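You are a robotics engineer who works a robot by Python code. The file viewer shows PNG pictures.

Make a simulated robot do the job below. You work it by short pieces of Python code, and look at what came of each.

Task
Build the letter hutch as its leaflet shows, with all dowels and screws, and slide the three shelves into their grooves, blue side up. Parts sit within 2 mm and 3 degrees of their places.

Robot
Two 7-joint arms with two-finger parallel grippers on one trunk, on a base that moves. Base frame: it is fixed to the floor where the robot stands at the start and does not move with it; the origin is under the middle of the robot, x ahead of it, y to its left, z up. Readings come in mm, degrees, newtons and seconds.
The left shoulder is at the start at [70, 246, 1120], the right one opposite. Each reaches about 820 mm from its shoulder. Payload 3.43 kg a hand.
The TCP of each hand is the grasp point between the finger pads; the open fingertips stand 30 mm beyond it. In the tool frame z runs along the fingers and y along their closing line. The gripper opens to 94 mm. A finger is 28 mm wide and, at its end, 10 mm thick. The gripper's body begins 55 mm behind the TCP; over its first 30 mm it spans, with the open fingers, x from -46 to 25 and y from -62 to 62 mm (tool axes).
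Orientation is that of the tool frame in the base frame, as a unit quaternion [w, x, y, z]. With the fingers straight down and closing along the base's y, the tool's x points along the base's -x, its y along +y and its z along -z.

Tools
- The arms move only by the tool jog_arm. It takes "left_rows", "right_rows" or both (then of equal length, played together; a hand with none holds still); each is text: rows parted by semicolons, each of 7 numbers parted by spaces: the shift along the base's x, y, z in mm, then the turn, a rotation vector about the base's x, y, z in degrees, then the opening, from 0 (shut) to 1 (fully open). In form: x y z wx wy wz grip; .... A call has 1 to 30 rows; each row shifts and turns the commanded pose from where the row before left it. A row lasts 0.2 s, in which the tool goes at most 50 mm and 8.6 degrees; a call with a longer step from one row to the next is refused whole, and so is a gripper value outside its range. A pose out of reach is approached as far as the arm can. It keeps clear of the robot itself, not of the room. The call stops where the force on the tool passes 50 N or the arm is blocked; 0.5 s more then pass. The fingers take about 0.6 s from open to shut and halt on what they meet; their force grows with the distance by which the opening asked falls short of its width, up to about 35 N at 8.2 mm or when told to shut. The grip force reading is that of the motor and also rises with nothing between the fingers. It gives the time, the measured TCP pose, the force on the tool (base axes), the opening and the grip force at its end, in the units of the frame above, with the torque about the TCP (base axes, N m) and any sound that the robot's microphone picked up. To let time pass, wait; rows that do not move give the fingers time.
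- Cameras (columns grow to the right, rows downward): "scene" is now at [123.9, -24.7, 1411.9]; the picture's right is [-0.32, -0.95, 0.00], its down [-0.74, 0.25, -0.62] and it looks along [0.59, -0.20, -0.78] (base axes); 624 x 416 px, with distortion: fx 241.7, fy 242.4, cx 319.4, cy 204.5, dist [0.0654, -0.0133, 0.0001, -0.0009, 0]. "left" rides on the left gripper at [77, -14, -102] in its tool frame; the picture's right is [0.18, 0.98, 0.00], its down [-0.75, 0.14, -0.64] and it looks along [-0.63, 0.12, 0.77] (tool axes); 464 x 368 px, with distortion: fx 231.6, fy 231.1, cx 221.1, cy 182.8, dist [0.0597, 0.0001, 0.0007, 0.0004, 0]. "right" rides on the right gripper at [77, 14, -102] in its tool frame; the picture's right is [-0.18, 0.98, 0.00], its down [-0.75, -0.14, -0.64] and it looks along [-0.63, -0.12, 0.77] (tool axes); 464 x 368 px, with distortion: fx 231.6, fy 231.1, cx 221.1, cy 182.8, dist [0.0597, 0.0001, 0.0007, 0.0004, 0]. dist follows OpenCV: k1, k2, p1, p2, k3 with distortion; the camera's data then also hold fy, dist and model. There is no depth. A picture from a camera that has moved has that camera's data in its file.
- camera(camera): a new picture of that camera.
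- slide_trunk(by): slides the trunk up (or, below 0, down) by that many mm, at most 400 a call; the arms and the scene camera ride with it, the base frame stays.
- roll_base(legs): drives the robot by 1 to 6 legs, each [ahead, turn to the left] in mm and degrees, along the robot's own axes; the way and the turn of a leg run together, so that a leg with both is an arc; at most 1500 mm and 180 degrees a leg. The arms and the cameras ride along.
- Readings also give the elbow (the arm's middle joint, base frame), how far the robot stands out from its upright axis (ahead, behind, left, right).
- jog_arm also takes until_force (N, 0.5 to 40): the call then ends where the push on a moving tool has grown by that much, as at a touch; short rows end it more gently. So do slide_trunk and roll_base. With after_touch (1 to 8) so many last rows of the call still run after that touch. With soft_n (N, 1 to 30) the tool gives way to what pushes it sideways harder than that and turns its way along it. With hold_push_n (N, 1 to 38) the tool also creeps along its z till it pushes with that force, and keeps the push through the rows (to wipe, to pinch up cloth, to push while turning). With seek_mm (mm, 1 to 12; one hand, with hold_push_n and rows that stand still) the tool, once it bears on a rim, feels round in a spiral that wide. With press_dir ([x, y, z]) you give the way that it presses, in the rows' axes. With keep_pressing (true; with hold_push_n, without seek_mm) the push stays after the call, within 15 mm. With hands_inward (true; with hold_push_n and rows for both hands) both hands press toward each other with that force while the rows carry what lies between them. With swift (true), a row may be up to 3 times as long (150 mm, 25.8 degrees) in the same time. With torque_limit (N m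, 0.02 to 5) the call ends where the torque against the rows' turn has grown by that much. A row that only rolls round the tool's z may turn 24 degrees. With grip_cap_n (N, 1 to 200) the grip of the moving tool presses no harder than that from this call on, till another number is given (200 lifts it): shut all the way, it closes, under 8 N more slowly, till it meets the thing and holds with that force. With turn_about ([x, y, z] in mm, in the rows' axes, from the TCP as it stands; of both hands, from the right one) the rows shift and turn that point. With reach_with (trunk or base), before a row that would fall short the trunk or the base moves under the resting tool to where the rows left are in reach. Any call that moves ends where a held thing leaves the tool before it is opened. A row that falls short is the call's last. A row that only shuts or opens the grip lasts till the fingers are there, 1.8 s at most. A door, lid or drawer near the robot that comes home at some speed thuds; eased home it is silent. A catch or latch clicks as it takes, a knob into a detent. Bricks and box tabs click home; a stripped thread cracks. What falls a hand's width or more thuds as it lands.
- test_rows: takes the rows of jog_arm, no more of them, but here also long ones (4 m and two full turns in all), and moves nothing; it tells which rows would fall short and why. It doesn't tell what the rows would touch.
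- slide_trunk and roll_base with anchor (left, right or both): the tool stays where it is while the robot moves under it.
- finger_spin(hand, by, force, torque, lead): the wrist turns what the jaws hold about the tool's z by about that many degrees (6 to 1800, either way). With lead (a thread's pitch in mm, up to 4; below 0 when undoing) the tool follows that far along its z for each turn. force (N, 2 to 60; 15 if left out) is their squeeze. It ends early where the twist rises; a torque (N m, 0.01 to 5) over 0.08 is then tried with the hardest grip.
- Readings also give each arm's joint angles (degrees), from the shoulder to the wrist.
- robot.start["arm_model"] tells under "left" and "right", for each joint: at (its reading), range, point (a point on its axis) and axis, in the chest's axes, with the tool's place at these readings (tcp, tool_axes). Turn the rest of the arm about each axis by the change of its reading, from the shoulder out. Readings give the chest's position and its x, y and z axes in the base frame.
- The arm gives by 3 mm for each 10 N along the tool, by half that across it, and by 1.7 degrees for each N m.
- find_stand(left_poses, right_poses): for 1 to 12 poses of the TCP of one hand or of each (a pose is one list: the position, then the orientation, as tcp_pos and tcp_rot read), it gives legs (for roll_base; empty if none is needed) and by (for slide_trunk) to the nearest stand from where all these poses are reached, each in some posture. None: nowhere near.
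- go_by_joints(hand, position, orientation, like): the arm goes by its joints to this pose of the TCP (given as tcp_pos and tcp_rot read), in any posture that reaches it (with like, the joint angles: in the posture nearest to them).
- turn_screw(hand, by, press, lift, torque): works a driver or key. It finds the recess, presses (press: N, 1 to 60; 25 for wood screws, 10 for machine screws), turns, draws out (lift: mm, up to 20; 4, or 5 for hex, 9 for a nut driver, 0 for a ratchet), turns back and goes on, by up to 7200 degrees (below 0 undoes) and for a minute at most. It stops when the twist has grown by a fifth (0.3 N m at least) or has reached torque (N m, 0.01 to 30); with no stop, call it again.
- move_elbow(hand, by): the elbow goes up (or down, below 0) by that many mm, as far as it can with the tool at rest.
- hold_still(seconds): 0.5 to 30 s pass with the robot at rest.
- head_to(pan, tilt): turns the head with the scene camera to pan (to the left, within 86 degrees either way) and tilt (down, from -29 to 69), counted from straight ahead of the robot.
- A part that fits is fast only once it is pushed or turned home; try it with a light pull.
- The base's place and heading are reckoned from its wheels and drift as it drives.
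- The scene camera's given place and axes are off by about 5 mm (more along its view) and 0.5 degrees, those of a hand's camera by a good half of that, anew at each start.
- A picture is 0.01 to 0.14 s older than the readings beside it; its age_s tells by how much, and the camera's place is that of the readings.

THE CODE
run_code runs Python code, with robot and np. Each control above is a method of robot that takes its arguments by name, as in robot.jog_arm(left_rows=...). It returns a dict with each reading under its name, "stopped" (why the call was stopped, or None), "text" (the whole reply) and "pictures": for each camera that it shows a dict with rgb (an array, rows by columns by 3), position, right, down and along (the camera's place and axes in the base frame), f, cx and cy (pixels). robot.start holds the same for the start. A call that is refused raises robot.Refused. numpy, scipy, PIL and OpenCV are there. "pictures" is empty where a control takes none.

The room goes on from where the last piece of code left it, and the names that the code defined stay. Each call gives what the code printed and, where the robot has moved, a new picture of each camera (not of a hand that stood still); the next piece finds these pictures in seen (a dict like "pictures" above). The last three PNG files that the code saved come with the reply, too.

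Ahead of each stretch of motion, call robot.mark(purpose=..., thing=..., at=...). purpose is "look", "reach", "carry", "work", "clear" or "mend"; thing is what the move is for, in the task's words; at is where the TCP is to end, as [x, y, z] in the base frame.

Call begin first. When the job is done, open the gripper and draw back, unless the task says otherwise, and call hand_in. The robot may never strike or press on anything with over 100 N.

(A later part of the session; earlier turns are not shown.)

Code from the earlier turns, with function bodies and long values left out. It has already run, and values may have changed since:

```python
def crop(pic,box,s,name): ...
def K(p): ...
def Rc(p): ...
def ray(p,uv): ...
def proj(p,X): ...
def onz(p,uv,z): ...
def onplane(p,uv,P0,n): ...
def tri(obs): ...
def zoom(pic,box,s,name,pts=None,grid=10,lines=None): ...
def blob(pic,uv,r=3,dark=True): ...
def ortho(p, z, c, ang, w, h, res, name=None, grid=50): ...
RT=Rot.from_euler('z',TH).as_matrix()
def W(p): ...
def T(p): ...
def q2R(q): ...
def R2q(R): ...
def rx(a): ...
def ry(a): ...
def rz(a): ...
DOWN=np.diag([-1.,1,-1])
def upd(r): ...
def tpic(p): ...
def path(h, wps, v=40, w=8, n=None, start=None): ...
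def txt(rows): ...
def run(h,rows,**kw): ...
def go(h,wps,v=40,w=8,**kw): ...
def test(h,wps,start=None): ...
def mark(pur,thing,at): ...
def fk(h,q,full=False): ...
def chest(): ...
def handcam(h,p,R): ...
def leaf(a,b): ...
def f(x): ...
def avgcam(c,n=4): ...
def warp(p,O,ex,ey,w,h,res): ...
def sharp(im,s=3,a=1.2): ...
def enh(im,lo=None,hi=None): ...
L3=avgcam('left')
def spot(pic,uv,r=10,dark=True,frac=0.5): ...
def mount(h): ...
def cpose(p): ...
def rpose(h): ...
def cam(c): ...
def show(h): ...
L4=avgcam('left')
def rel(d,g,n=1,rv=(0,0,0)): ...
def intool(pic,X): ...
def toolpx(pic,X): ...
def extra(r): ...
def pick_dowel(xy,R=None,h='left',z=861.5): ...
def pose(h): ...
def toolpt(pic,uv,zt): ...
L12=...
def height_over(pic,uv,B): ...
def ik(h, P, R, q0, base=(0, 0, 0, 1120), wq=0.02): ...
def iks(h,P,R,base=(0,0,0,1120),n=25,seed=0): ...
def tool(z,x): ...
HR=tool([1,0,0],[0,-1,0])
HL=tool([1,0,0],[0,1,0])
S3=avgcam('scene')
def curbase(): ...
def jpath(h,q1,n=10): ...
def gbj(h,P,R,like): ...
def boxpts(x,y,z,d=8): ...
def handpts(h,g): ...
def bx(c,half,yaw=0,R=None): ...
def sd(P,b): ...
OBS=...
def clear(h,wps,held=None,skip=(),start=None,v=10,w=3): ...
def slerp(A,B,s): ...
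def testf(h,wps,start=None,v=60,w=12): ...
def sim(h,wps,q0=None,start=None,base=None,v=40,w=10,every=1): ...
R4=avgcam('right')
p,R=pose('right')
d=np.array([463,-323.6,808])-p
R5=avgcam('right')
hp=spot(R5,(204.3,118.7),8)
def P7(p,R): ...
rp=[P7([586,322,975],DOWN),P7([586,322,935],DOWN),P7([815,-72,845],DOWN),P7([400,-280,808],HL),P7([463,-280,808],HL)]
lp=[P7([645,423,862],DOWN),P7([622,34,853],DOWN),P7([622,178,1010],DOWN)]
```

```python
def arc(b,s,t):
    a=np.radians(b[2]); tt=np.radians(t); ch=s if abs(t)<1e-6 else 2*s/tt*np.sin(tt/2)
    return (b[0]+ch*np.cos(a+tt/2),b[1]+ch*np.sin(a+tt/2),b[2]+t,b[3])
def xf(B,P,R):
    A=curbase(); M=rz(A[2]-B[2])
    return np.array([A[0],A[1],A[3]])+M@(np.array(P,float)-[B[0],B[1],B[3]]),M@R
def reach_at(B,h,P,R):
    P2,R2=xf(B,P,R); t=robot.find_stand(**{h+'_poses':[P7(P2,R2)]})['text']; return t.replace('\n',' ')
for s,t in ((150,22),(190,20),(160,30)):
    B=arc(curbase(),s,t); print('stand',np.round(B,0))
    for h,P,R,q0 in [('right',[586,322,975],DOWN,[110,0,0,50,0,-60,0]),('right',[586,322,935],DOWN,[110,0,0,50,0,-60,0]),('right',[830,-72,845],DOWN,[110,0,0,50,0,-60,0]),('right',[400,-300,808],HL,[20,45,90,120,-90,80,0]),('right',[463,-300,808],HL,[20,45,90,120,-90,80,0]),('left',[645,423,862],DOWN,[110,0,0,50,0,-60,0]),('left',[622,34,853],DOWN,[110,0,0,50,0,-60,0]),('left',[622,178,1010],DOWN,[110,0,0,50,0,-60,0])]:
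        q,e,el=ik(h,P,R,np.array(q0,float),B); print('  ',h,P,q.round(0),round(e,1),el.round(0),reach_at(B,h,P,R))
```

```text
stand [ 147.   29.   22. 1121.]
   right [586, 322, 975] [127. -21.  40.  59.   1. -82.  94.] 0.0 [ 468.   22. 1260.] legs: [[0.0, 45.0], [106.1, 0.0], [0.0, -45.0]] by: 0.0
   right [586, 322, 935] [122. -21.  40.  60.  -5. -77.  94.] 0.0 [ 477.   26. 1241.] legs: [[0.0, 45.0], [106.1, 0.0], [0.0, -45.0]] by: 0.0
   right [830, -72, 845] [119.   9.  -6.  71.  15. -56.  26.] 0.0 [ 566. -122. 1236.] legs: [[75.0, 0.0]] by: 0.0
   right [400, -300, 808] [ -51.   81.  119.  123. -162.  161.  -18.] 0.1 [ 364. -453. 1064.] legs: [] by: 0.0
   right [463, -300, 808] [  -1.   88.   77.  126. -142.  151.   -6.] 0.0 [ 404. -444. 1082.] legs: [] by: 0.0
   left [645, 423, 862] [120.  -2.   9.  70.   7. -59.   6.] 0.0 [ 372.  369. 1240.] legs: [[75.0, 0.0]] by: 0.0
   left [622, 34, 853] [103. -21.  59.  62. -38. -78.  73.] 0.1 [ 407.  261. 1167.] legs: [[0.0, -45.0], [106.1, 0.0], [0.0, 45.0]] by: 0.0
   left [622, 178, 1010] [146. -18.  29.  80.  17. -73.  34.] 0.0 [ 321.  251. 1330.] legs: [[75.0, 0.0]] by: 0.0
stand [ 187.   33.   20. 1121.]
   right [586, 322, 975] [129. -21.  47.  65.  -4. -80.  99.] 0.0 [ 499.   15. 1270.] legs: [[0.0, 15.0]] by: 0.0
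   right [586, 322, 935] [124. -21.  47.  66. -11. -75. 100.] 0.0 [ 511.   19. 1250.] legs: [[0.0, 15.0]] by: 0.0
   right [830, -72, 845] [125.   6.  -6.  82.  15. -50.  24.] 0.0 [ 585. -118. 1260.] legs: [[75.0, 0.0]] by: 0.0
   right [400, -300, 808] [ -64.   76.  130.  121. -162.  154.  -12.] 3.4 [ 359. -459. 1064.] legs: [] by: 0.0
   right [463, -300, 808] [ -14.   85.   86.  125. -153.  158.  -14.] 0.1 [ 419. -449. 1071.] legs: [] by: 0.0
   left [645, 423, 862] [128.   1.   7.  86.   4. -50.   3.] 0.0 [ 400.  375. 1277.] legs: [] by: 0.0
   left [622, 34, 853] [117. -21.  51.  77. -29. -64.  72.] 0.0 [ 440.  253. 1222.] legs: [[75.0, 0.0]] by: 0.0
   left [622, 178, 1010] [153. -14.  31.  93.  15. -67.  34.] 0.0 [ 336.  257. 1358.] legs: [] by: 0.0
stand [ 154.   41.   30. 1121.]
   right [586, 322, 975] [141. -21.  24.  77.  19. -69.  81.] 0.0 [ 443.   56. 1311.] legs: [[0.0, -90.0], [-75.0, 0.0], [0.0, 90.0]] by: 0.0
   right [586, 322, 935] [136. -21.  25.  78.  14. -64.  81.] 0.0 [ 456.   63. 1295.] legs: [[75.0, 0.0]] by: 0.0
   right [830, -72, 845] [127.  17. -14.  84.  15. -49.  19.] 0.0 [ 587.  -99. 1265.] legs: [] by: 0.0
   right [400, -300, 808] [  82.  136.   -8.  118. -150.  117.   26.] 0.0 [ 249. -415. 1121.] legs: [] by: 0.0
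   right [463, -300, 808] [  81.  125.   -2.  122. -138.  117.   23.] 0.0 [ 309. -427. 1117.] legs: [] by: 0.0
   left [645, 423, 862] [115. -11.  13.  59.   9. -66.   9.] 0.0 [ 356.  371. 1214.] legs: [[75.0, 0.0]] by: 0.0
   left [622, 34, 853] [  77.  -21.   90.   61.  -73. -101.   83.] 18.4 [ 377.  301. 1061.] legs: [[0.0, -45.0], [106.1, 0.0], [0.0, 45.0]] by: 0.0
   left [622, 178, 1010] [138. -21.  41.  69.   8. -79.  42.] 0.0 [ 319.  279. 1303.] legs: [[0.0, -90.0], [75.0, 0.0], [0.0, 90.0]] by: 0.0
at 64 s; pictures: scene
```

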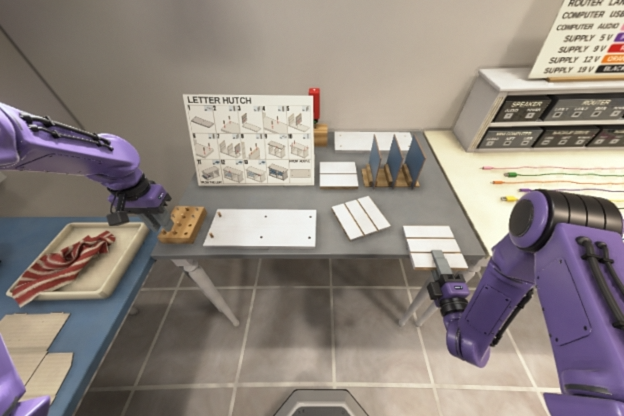

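```python
PANEL=boxpts((-69,69),(-7,7),(-16,123))
Rm=rz(-22)@DOWN
wp=[([462,-323,835],HR,0,14),([470,-310,900],slerp(HR,Rm,.12),0),([490,-250,965],slerp(HR,Rm,.45),0),([480,-140,985],slerp(HR,Rm,.8),0),([460,-20,985],Rm,0)]
OBS.pop('p1')
clear('right',wp,PANEL); print(testf('right',wp)); sim('right',wp,every=2);
```

```text
clear ('hand', 'table') (np.float64(9.7), [463.0, -323.0, 817.0])
   clear ('held', 'table') (np.float64(11.1), [463.0, -323.0, 817.0])
   clear ('held', 'p2') (np.float64(32.8), [463.0, -323.0, 817.0])
every row is in reach
0 [ 462. -323.  835.] [ 105.   17.   -7.  121. -147. -137.  138.] 0.0 [ 344. -333. 1163.]
2 [ 470. -310.  900.] [ 125.   11.   -4.  136. -143. -115.  135.] 0.0 [ 320. -303. 1259.]
4 [ 478. -286.  926.] [ 138.   11.    6.  140. -133.  -93.  125.] 0.0 [ 283. -298. 1312.]
6 [ 486. -262.  952.] [ 147.   14.   16.  137. -115.  -75.  111.] 0.0 [ 246. -309. 1344.]
8 [ 488. -228.  969.] [150.  16.  25. 131. -90. -68.  98.] 0.0 [ 233. -315. 1352.]
10 [ 484. -184.  977.] [148.  17.  34. 122. -65. -69.  92.] 0.0 [ 240. -315. 1347.]
12 [ 480. -140.  985.] [144.  17.  39. 112. -46. -73.  92.] 0.0 [ 254. -314. 1336.]
14 [470. -80. 985.] [140.  13.  45. 105. -33. -74.  97.] 0.0 [ 271. -292. 1326.]
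16 [460. -20. 985.] [135.  10.  49.  98. -23. -73. 102.] 0.0 [ 287. -272. 1313.]
at 64 s; pictures: scene
```

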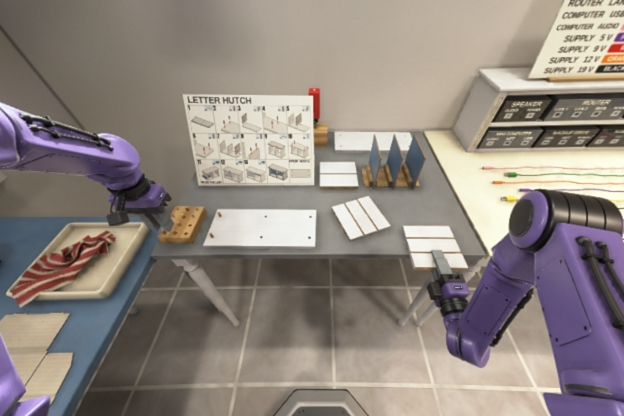

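```python
mark('carry','left side panel',[586,322,940])
r=go('right',wp,v=35,w=7); show('right'); print(extra(r))
R6=avgcam('right')
zoom(R6,(120,0,340,220),5,'a.png',grid=20)
```

```text
right pos [458.91 -19.96 987.35] read [459.44 -20.73 987.9 ] z [-0.002, 0.004, -1.0] y [0.374, 0.927, 0.002] F [-0.7 -0.7 -2.8] Tq [-0.01 -0.03  0.01] open 18.9 35.2 
   j [139.4, 6.3, 45.1, 98.2, -17.5, -70.0, 96.6] elb [ 274.27 -258.26 1326.4 ] stop None
[]
at 69 s; pictures: scene, right, a.png
```

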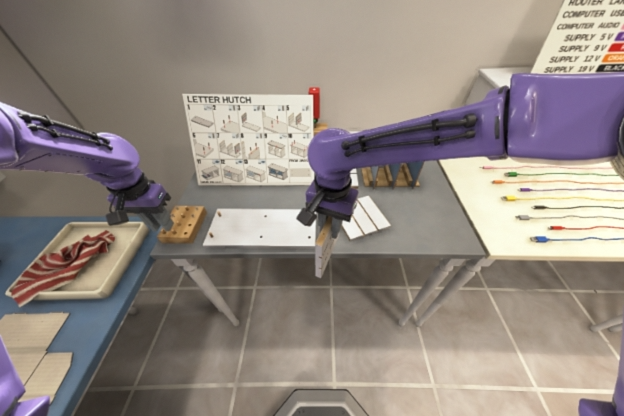

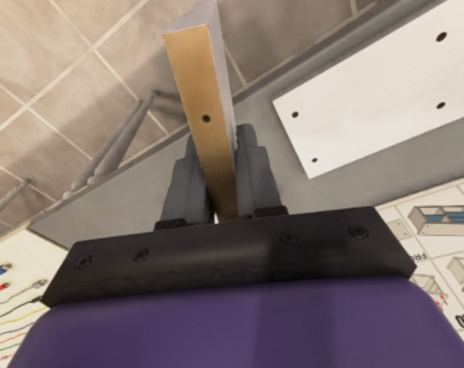

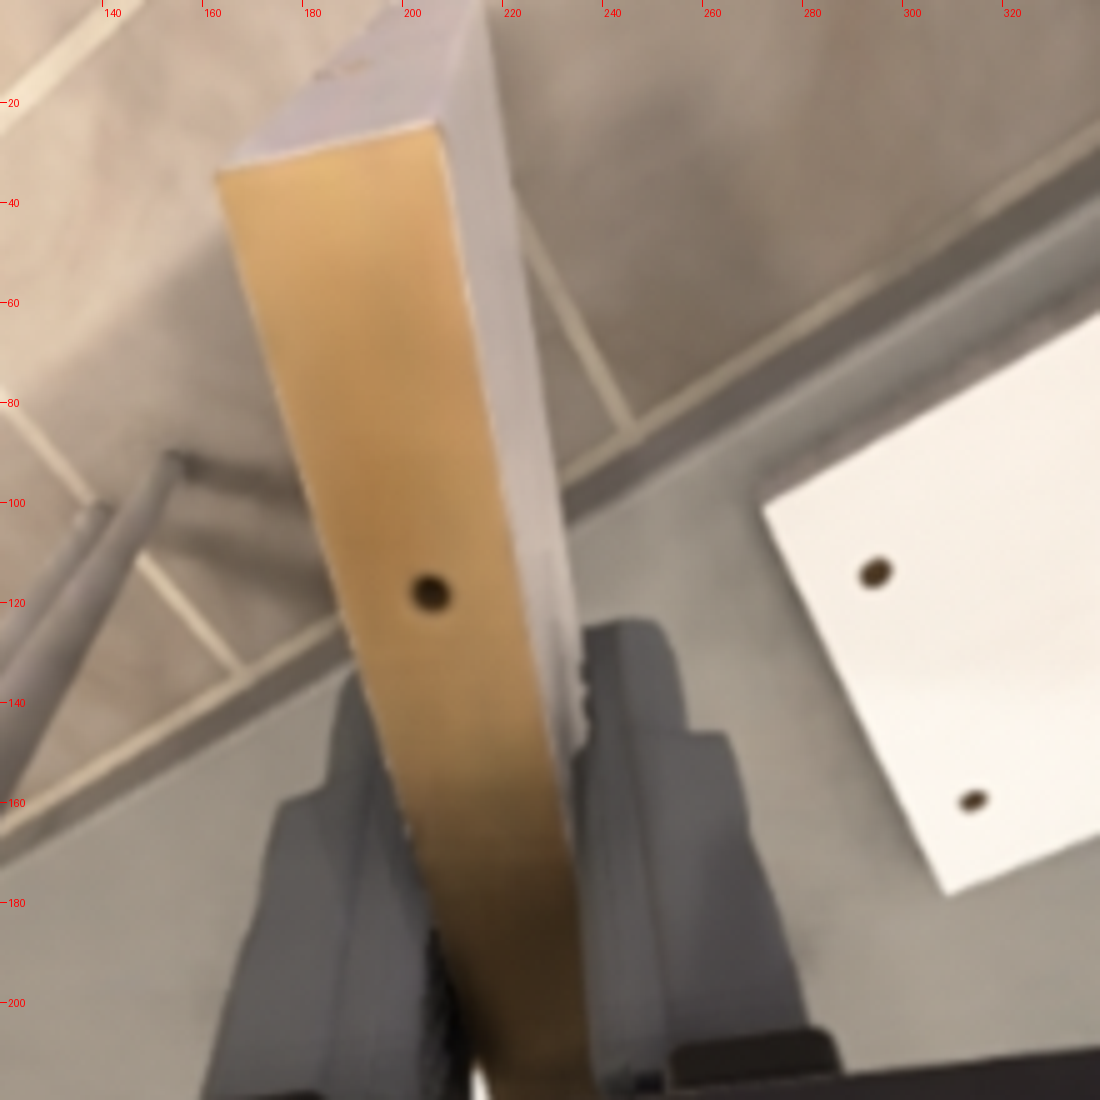

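```python
print(tri([(L3,(361,126)),(L4,(352,168))]), tri([(L3,(361,126)),(L12,(313,183))]))
print(tri([(L12,(388,158)),(S3,(112,237))]))
print(onz(R6,[spot(R6,a,7) for a in [(294.7,114),(314.3,159.6),(441,37),(441,105)]],814.5))
```

```text
(array([603.59, 556.01, 771.68]), [array([-0.91,  0.  ]), array([1.03, 0.08])]) (array([581.83, 518.36, 834.53]), [array([4.53, 2.41]), array([-3.96, -2.67])])
(array([551.47, 597.97, 813.83]), [array([-1.75, -0.43]), array([-0.73, -0.1 ])])
[[541.7   35.02 814.5 ]
 [620.57  33.49 814.5 ]
 [544.38 178.57 814.5 ]
 [623.29 176.81 814.5 ]]
at 69 s; pictures: none, as the robot has not moved
```

```python
r=upd(robot.roll_base(legs=[[170,24]])); print(r['stopped'],curbase()); show('right'); show('left')
Rt=rz(-1.0)@DOWN
wp=[([586,280,975],Rt,0)]
print(testf('right',wp+[([586,322,965],Rt,0),([586,322,925],Rt,0)]))
```

```text
None (np.float64(167.1351157928465), np.float64(35.343359615517436), np.float64(24.204620965441897), np.float64(1118.9))
right pos [592.42 206.8  986.02] read [591.97 206.35 986.5 ] z [-0.003, 0.002, -1.0] y [-0.042, 0.999, 0.002] F [-1.35 -0.95 -1.5 ] Tq [-0.03 -0.    0.  ] open 18.9 35.0 
   j [139.4, 6.2, 45.0, 98.2, -17.5, -70.0, 96.6] elb [ 521.85  -89.   1323.7 ] stop None
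left pos [467.69 622.72 929.62] read [468.32 622.8  929.8 ] z [-0.001, -0.0, -1.0] y [-0.416, 0.909, 0.0] F [-0.78  0.35  0.6 ] Tq [ 0.03 -0.02  0.  ] open 20.3 0.0 
   j [142.3, 14.1, -15.0, 92.2, 12.8, -55.9, -3.9] elb [ 273.34  435.91 1323.1 ] stop None
every row is in reach
at 72 s; pictures: scene, right, left
```

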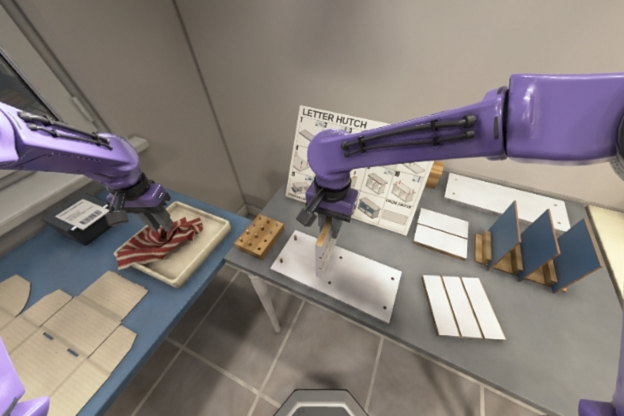

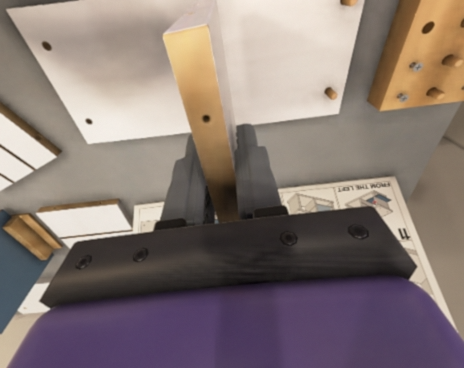

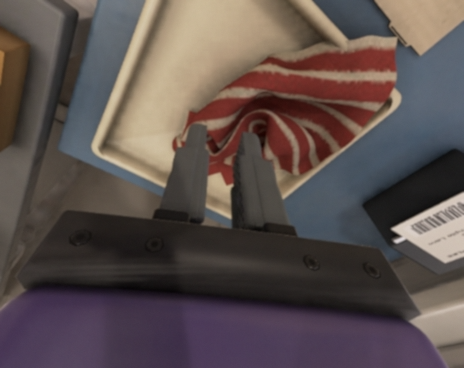

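```python
R7=avgcam('right')
print(onz(R7,[spot(R7,a,7) for a in [(46,45),(89,121)]],814.5))
ortho(R7,814.5,[585,200,0],0,400,200,0.27,'a.png',20)
```

```text
[[539.85  39.54 814.5 ]
 [619.11  38.49 814.5 ]]
at 72 s; pictures: a.png
```

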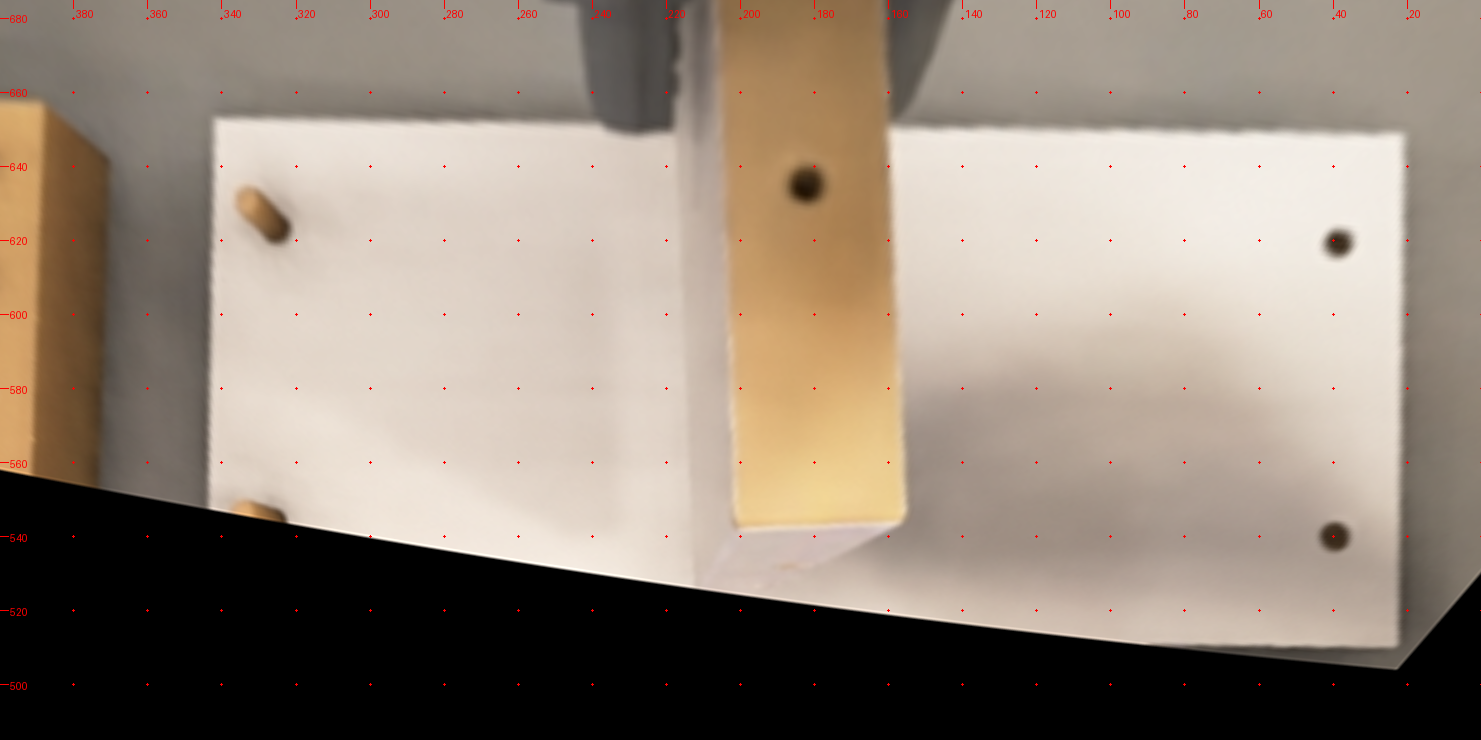

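```python
Rt=rz(-0.75)@DOWN
go('right',[([583.8,304,966],Rt,0)],v=35); show('right')
R8=avgcam('right')
zoom(R8,(170,0,300,140),8,'a.png')
```

```text
right pos [583.91 305.94 966.75] read [584.74 305.55 967.7 ] z [0.003, -0.004, -1.0] y [0.008, 1.0, -0.004] F [ 0.25 -0.65 -1.9 ] Tq [-0.    0.01  0.01] open 18.9 34.8 
   j [128.9, -10.5, 47.1, 75.0, -12.0, -76.0, 101.7] elb [ 512.16    3.79 1282.  ] stop None
at 73 s; pictures: scene, right, a.png
```

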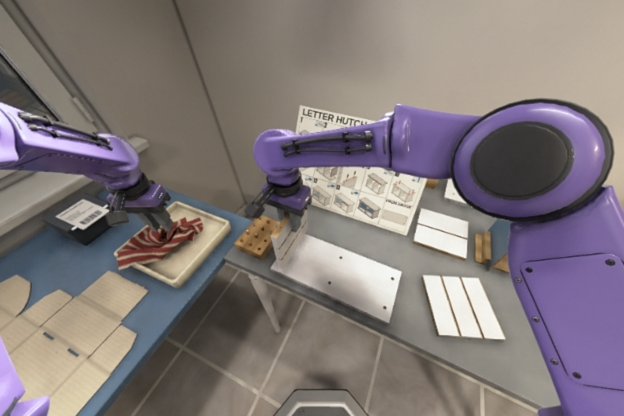

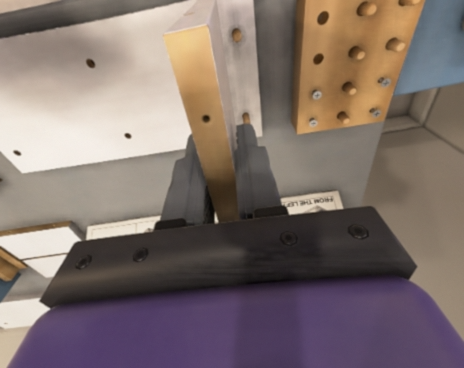

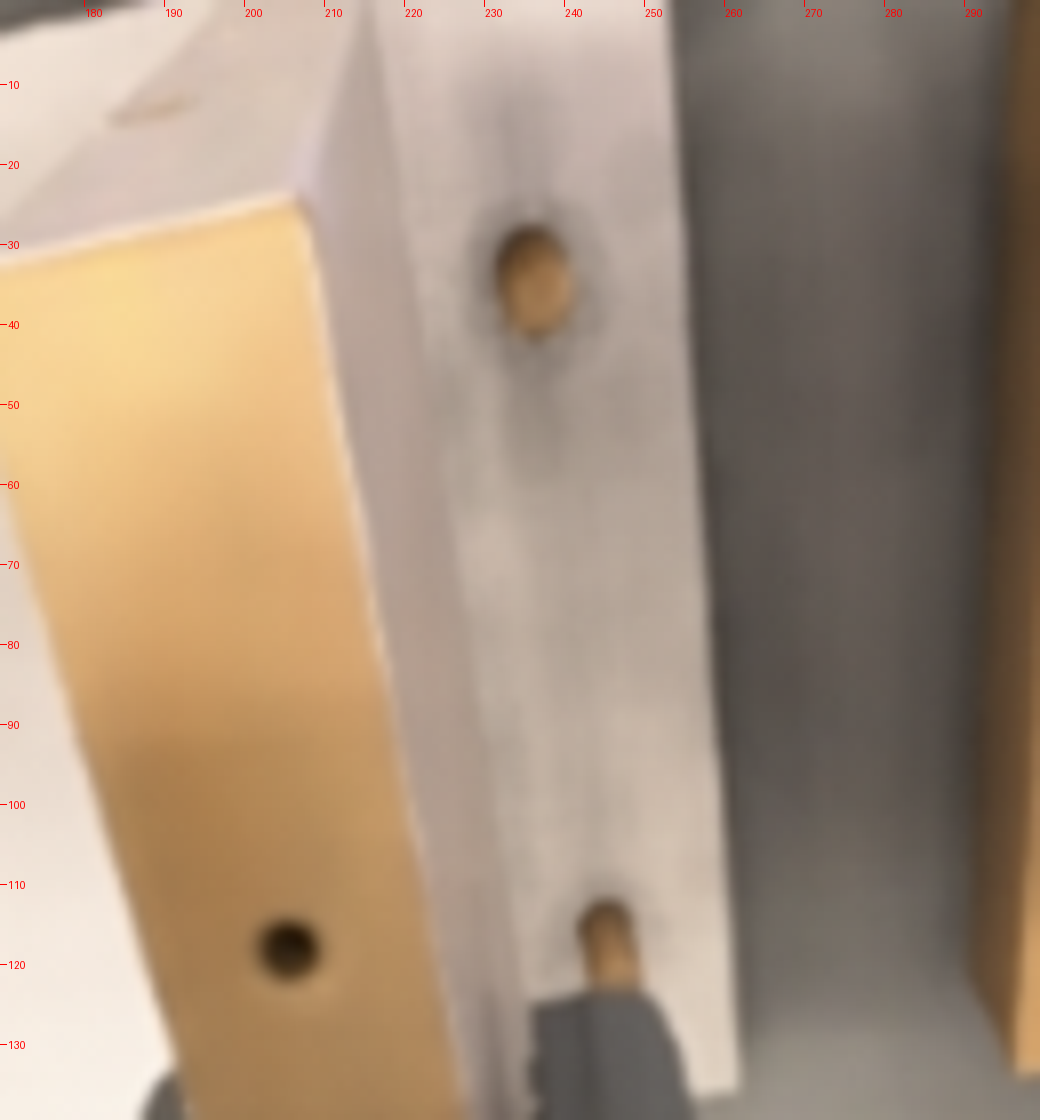

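```python
for z in (812,814.5):
    D=onz(R8,[(235.8,32.8),(244.9,115.2)],z); print(z,D.round(2).tolist(),intool(R8,D).round(2).tolist(),np.linalg.norm(D[0]-D[1]))
H=onz(R8,[spot(R8,a,7) for a in [(90,63),(128,135.5),(17,153)]],812.5); print(H)
print(onz(R8,[(253.5,5),(262,135)],812.5))
print('bottom edge',toolpt(R8,[(216.3,3),(223.3,45),(233.5,110)],122))
print('top',toolpt(R8,[spot(R8,(205.5,118),8),(162.5,33.8),(206.8,24),(227.8,138)],-16.5))
print('groove',toolpt(R8,[(183,14.3),(194,12.3)],28))
```

```text
812 [[542.74, 327.42, 812.0], [622.53, 325.99, 812.0]] [[40.97, 21.35, 153.59], [-38.82, 20.59, 153.83]] 79.79817341360716
814.5 [[542.38, 327.36, 814.5], [621.38, 325.95, 814.5]] [[41.33, 21.28, 151.08], [-37.69, 20.53, 151.33]] 79.01736936846426
[[541.16 182.98 812.5 ]
 [621.11 182.05 812.5 ]
 [619.57  37.62 812.5 ]]
[[526.48 345.1  812.5 ]
 [651.53 343.27 812.5 ]]
bottom edge [[ 66.14   8.67 122.  ]
 [ 39.15   9.13 122.  ]
 [-16.93   9.32 122.  ]]
top [[ 39.95   1.32 -16.5 ]
 [ 68.74  -5.49 -16.5 ]
 [ 68.7    8.46 -16.5 ]
 [ 29.81   8.37 -16.5 ]]
groove [[69.63 -4.3  28.  ]
 [69.43  0.71 28.  ]]
at 73 s; pictures: none, as the robot has not moved
```

```python
print(toolpt(R5,(188.5,13.3),30),toolpt(R5,(196.7,4.2),77))
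run('right',rel([-0.3,19.0,-5],0,2,rv=(0,0,-0.6))); show('right')
R9=avgcam('right')
zoom(R9,(170,0,300,140),8,'a.png')
```

```text
[69.42 -2.04 30.  ] [69.92 -1.85 77.  ]
right pos [582.58 322.81 962.43] read [583.19 322.41 962.9 ] z [0.003, -0.004, -1.0] y [0.017, 1.0, -0.004] F [-1.23 -0.15 -2.4 ] Tq [ 0.02 -0.02 -0.01] open 18.9 34.8 
   j [126.6, -13.8, 46.8, 69.6, -10.7, -77.8, 102.3] elb [ 506.31   14.29 1267.4 ] stop None
at 74 s; pictures: scene, right, a.png
```

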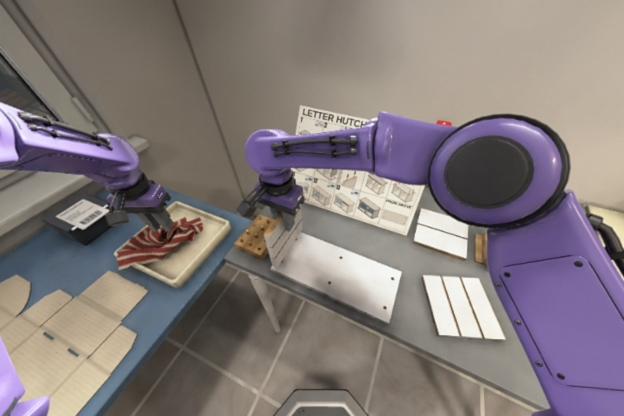

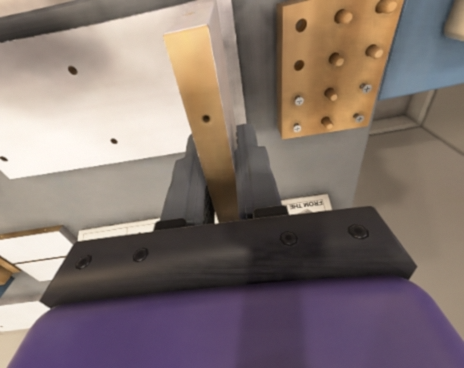

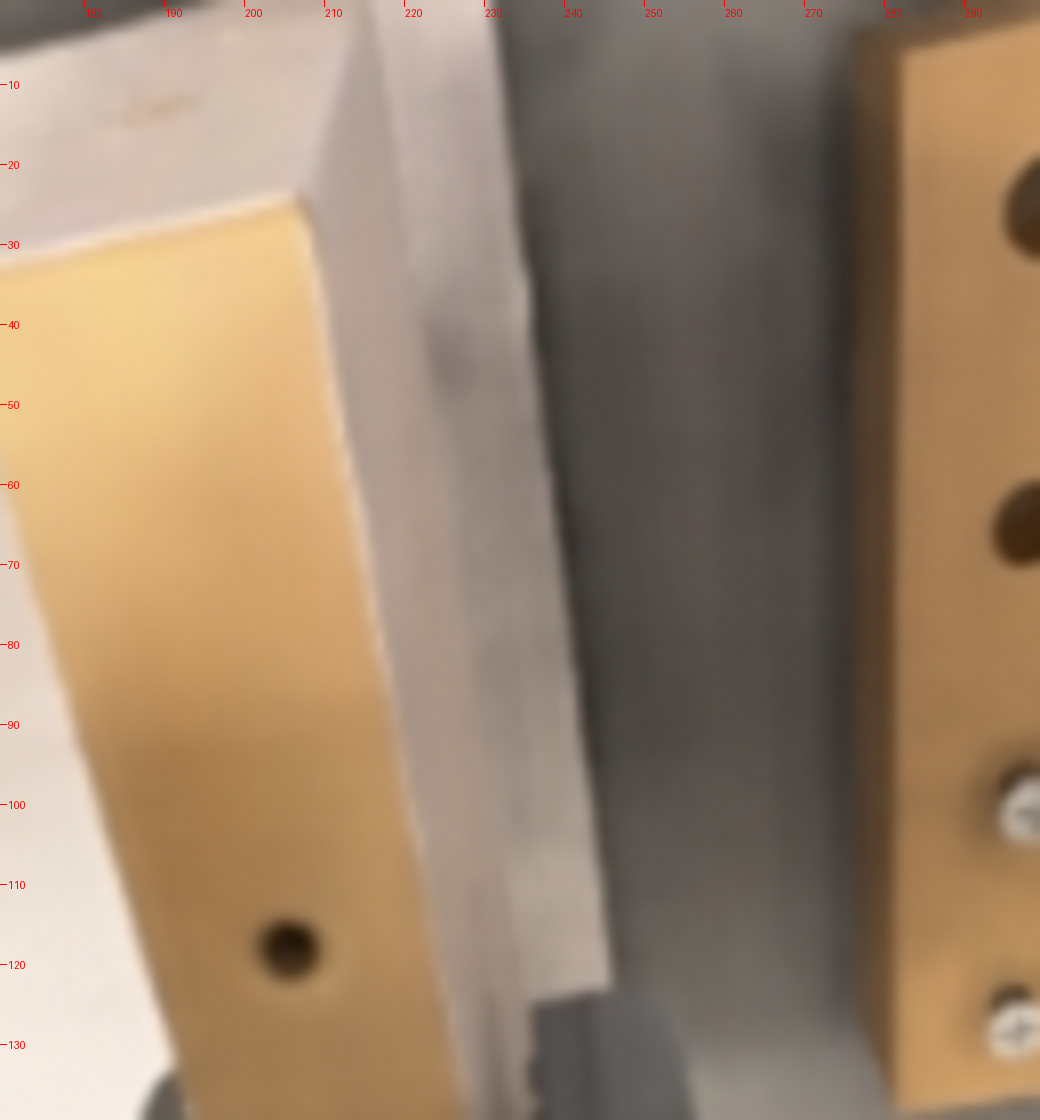

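```python
E=onz(R9,[(231.4,3),(245.7,120)],812.5); H=onz(R9,[spot(R9,a,7) for a in [(73,70),(114,141)]],812.5)
print(E,H); print(intool(R9,E),intool(R9,H))
H8=onz(R8,[spot(R8,a,7) for a in [(90,63),(128,135.5)]],812.5); D8=onz(R8,[(235.8,32.8),(244.9,115.2)],812.5)
print(intool(R9,D8-H8+H))
```

```text
[[520.25 344.12 812.5 ]
 [625.47 342.62 812.5 ]] [[541.   181.75 812.5 ]
 [620.84 180.93 812.5 ]]
[[ 62.47  20.43 149.22]
 [-42.76  20.72 149.51]] [[  38.98 -141.56  149.89]
 [ -40.86 -141.04  150.11]]
[[ 39.91   2.87 149.35]
 [-39.61   2.89 149.57]]
at 74 s; pictures: none, as the robot has not moved
```

```python
mark('work','left side panel',[583.5,323.7,937])
r=run('right',rel([1.0,0.9,-4],0,1)+rel([0,0,-24],0,12),until_force=8); show('right')
```

```text
STOP stopped in row 7 (right hand): the force on the tool changed by as much as was asked; the commanded pose now lies on the row's line, as far along as the tool got
right pos [584.59 323.63 953.73] read [585.38 324.54 954.3 ] z [0.004, 0.001, -1.0] y [0.017, 1.0, 0.001] F [ 0.86  1.4  -1.4 ] Tq [0.09 0.01 0.04] open 18.9 35.0 
   j [125.8, -14.2, 46.0, 69.4, -11.1, -76.4, 101.5] elb [ 506.67   20.32 1265.2 ] stop stopped in row 7 (right hand): the force on the tool changed by as much as was asked; the commanded pose now lies on the row's line, as far along as the tool got
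at 76 s; pictures: scene, right
```

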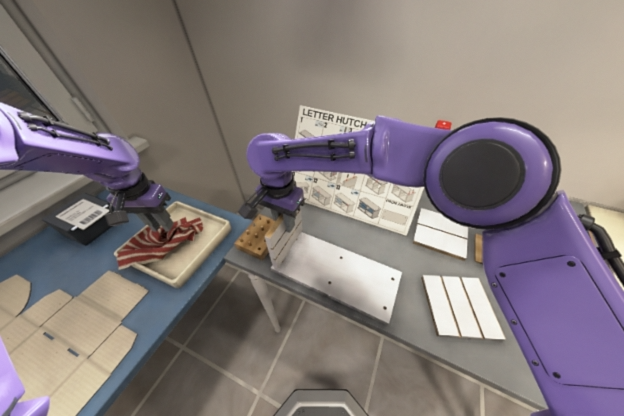

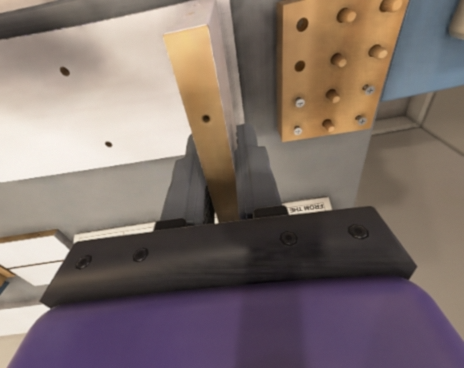

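```python
R10=avgcam('right')
H=onz(R10,[spot(R10,a,7) for a in [(65,71),(108.5,144)]],812.5); print(H,intool(R10,D8-H8+H))
print('top',toolpt(R10,[spot(R10,(205.5,118),8)],-16.5))
zoom(R10,(170,0,300,140),8,'a.png')
```

```text
[[541.18 180.06 812.5 ]
 [621.12 178.79 812.5 ]] [[ 41.65   0.98 140.52]
 [-37.98   0.55 140.81]]
top [ 39.95   1.31 -16.5 ]
at 76 s; pictures: a.png
```

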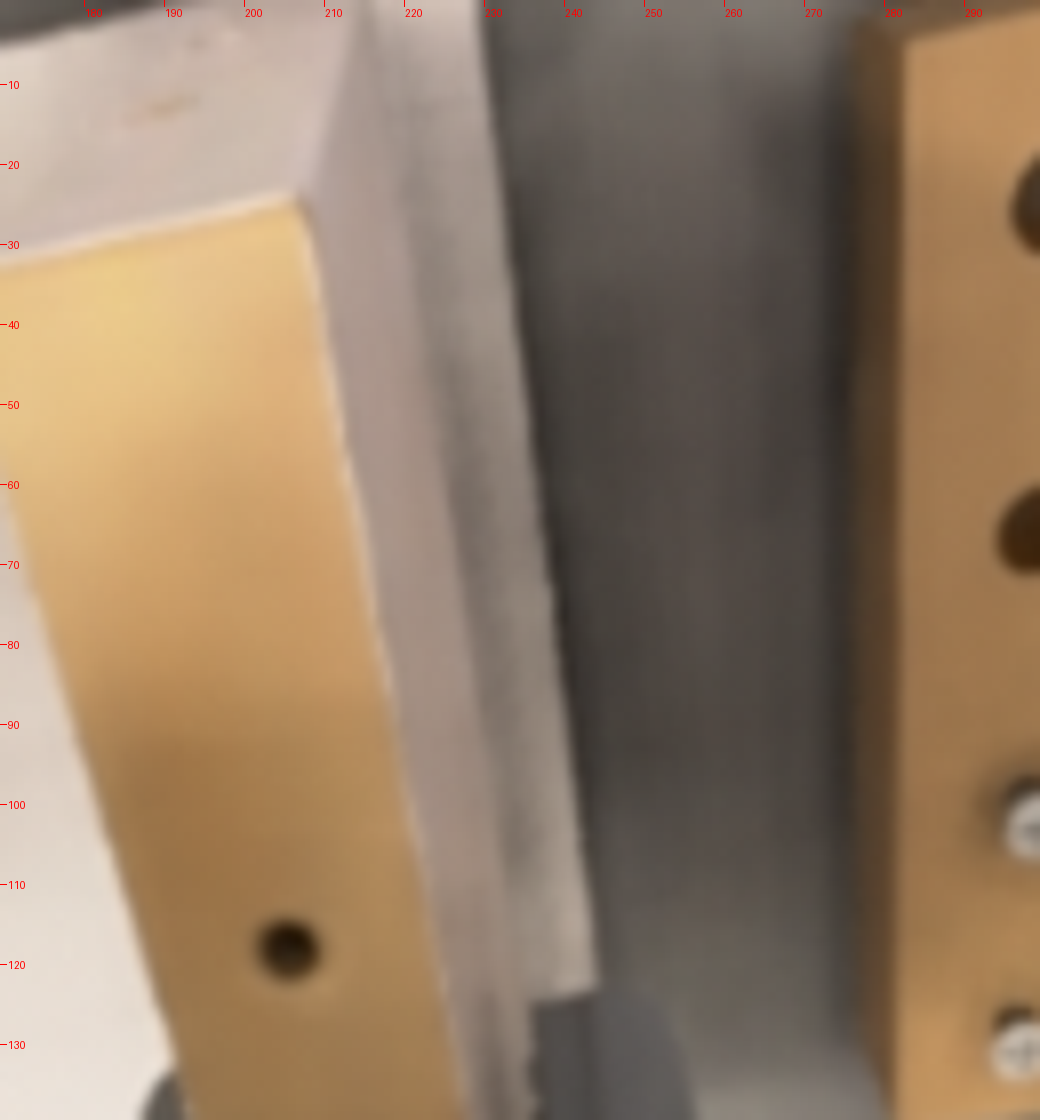

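```python
run('right',rel([-0.7,-1.3,0.7],0,1))
def chk():
    q=avgcam('right',2); H=onz(q,[spot(q,a,7) for a in proj(q,Hlast)],812.5); print('dowels in tool',intool(q,D8-H8+H).round(2).tolist()); return H
Hlast=H; Hlast=chk()
r=run('right',rel([0,0,-20],0,10),until_force=8); show('right'); Hlast=chk()
```

```text
dowels in tool [[42.2, 1.4, 140.07], [-37.28, 0.86, 140.4]]
STOP stopped in row 5 (right hand): the force on the tool changed by as much as was asked; the commanded pose now lies on the row's line, as far along as the tool got
right pos [583.49 322.06 954.02] read [583.57 321.7  954.9 ] z [0.007, -0.002, -1.0] y [0.021, 1.0, -0.002] F [-0.55  0.86 -2.  ] Tq [ 0.03 -0.08  0.04] open 18.9 35.3 
   j [126.2, -14.3, 45.7, 69.9, -10.9, -76.1, 101.6] elb [ 511.18   20.02 1263.7 ] stop stopped in row 5 (right hand): the force on the tool changed by as much as was asked; the commanded pose now lies on the row's line, as far along as the tool got
dowels in tool [[42.26, 0.84, 140.36], [-37.42, 0.38, 140.89]]
at 78 s; pictures: scene
```

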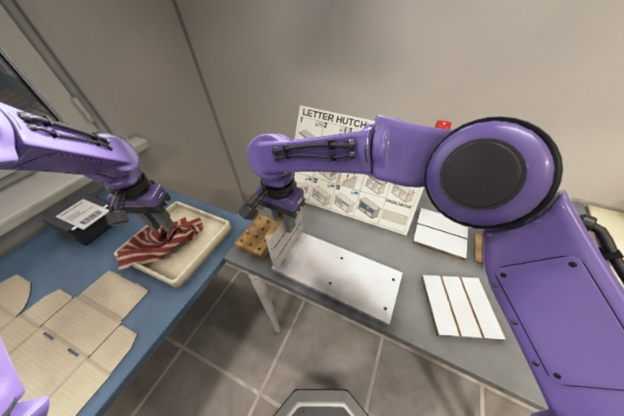

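```python
r=run('right',rel([0,0,0],0,3),hold_push_n=28,seek_mm=3); print(extra(r),r['t']); show('right')
R11=avgcam('right'); print('top',toolpt(R11,[spot(R11,(205.5,118),10)],-16.5))
zoom(R11,(150,0,300,150),7,'a.png')
S5=avgcam('scene'); zoom(S5,(240,180,360,300),8,'b.png')
```

```text
['the right tool went since the first touch: [1.8, 1.4, -2.3]'] 94.8
right pos [585.83 324.1  951.19] read [585.43 324.13 951.8 ] z [0.003, 0.003, -1.0] y [-0.007, 1.0, 0.003] F [-2.77 -0.31  6.1 ] Tq [-0.05  0.29 -0.15] open 18.9 34.8 
   j [126.4, -15.4, 44.0, 69.0, -8.8, -75.3, 98.3] elb [ 501.95   21.19 1265.1 ] stop None
top [ 39.97   1.4  -16.5 ]
at 95 s; pictures: scene, a.png, b.png
```

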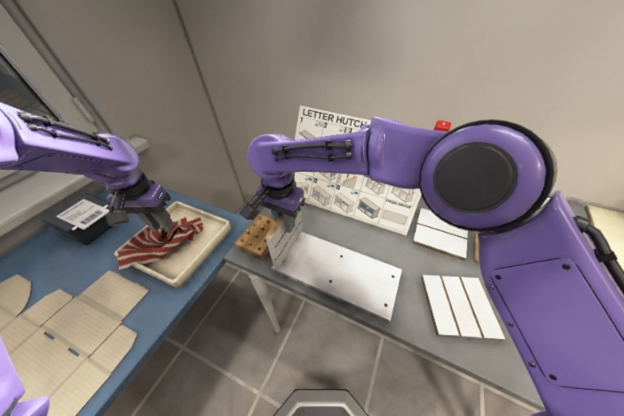

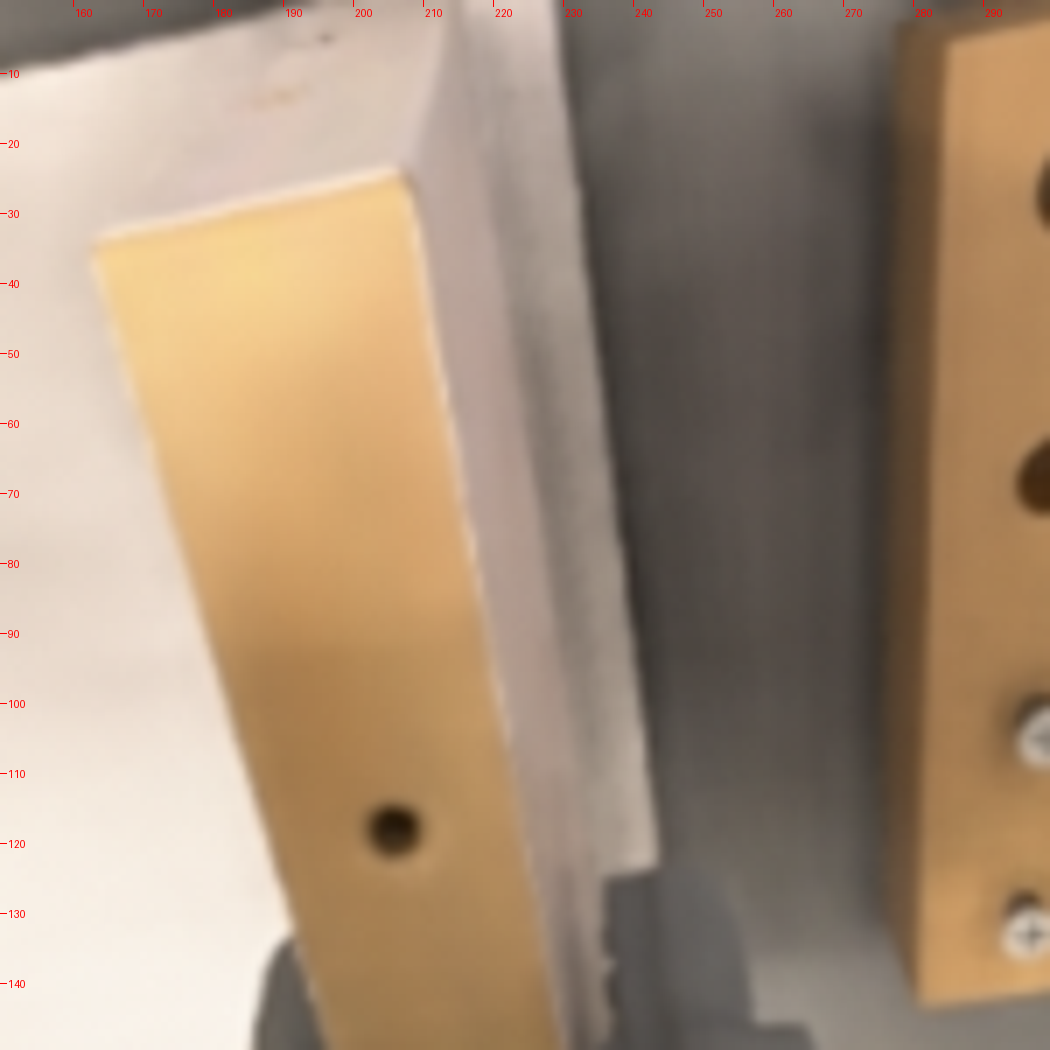

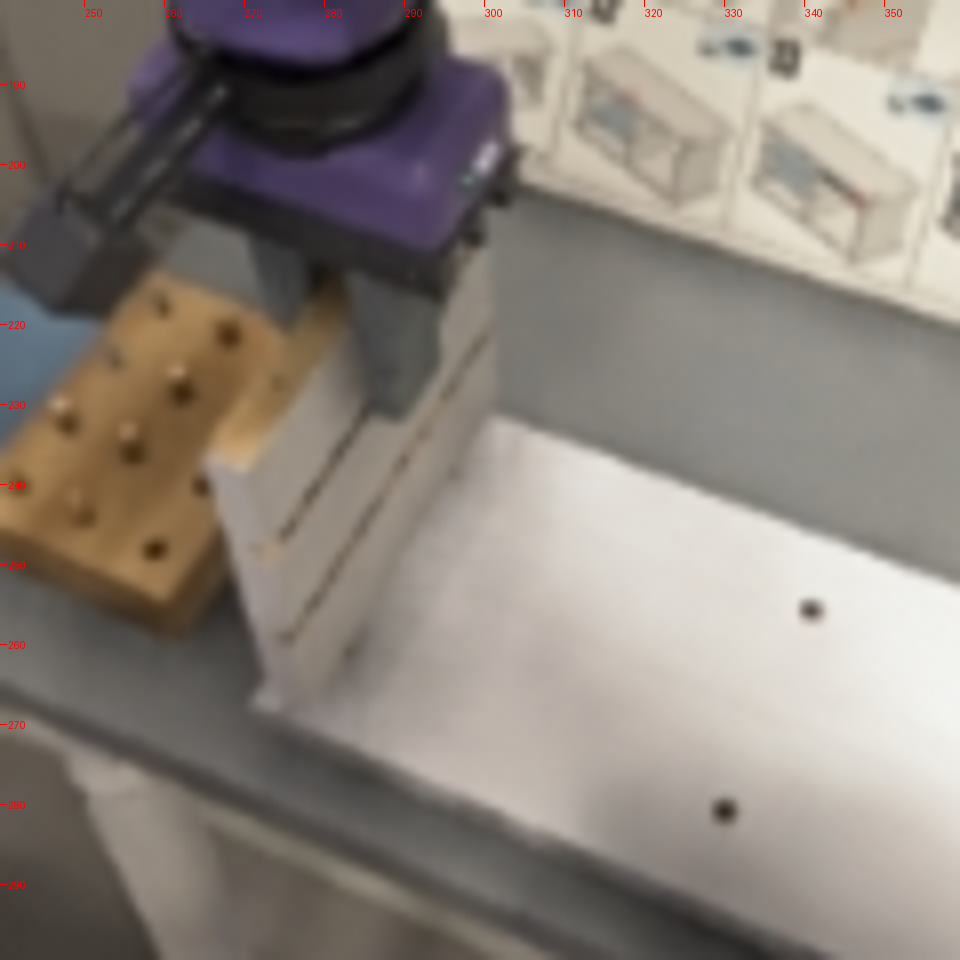

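```python
print(r['text'][-500:])
H=onz(R11,[spot(R11,a,9) for a in proj(R11,Hlast)],812.5); print(H)
def dowels_from(H):
    a=np.arctan2(*(H[1]-H[0])[[1,0]])-np.arctan2(*(H8[1]-H8[0])[[1,0]])
    return (D8-H8.mean(0))@rz(np.degrees(a)).T+H.mean(0)
print(intool(R11,dowels_from(H)), intool(R11,onz(R11,[(229,3),(243.2,120)],812.5)))
print('bottom edge',toolpt(R11,[(215.5,3),(222.3,45),(232.5,110)],122))
print(toolpt(R11,(189,13.5),30),toolpt(R11,(196,4.8),77))
zoom(R11,(0,0,232,184),5,'a.png',pts=proj(R11,H))
```

```text
angles: [126.4, -15.4, 44.0, 69.0, -8.8, -75.3, 98.3]
right_elbow: [476.2, -160.1, 1265.1]
right joints allow a turn about the tool's z of: [20.0, -320.0]
the right tool went since the first touch: [1.8, 1.4, -2.3]
trunk travel left (down, up): [-700.0, 140.0]
robot x, y, heading: [169.3, -28.5, 3.3]
stands out: [570.0, 272.0, 466.0, 313.0]
chest position: [167.0, -27.2, 1119.0]
chest axes: [[0.9984, 0.0562, 0.0008], [-0.0562, 0.9984, -0.0002], [-0.0008, 0.0002, 1.0]]
head pan, tilt: [0.0, 48.0]
[[536.61 182.59 812.5 ]
 [626.74 180.84 812.5 ]]
[[ 42.31   2.67 137.97]
 [-37.29   0.04 138.21]] [[ 63.48  18.27 137.96]
 [-36.89  17.74 138.26]]
bottom edge [[ 66.25   8.08 122.  ]
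 [ 39.3    8.32 122.  ]
 [-16.74   8.34 122.  ]]
[69.31 -1.83 30.  ] [69.73 -2.34 77.  ]
at 95 s; pictures: a.png
```

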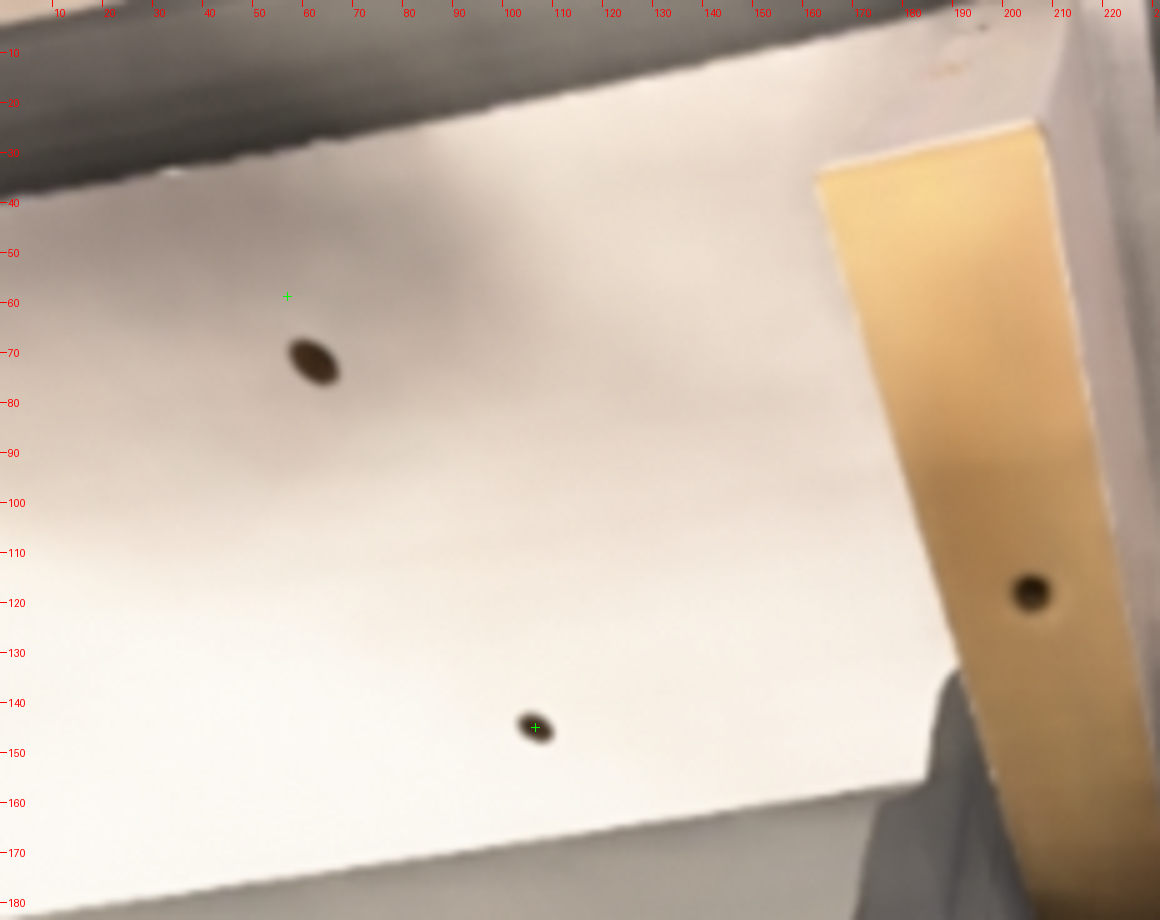

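```python
H=onz(R11,[spot(R11,a,9) for a in [(62.5,72),(106.5,145)]],812.5); print(H,intool(R11,dowels_from(H))); Hlast=H
r=run('right',rel([0,0,0],0,10),hold_push_n=32); print(extra(r),r['t'],T(r['right_mean force'])); show('right')
R12=avgcam('right'); print('top',toolpt(R12,[spot(R12,(205.5,118),10)],-16.5))
zoom(R12,(150,0,300,150),7,'a.png')
```

```text
[[547.12 180.43 812.5 ]
 [626.87 180.92 812.5 ]] [[ 40.7    0.62 137.97]
 [-38.94   0.02 138.21]]
[] 96.9 [-2.31  1.7  24.67]
right pos [585.34 323.05 949.45] read [586.19 322.7  949.8 ] z [0.001, 0.008, -1.0] y [-0.003, 1.0, 0.008] F [-2.97  2.72 29.3 ] Tq [-0.18  0.21  0.25] open 18.9 35.1 
   j [126.0, -15.5, 43.6, 68.8, -8.8, -74.7, 97.9] elb [ 502.89   23.48 1261.2 ] stop None
top [ 39.92   1.31 -16.5 ]
at 97 s; pictures: scene, a.png
```

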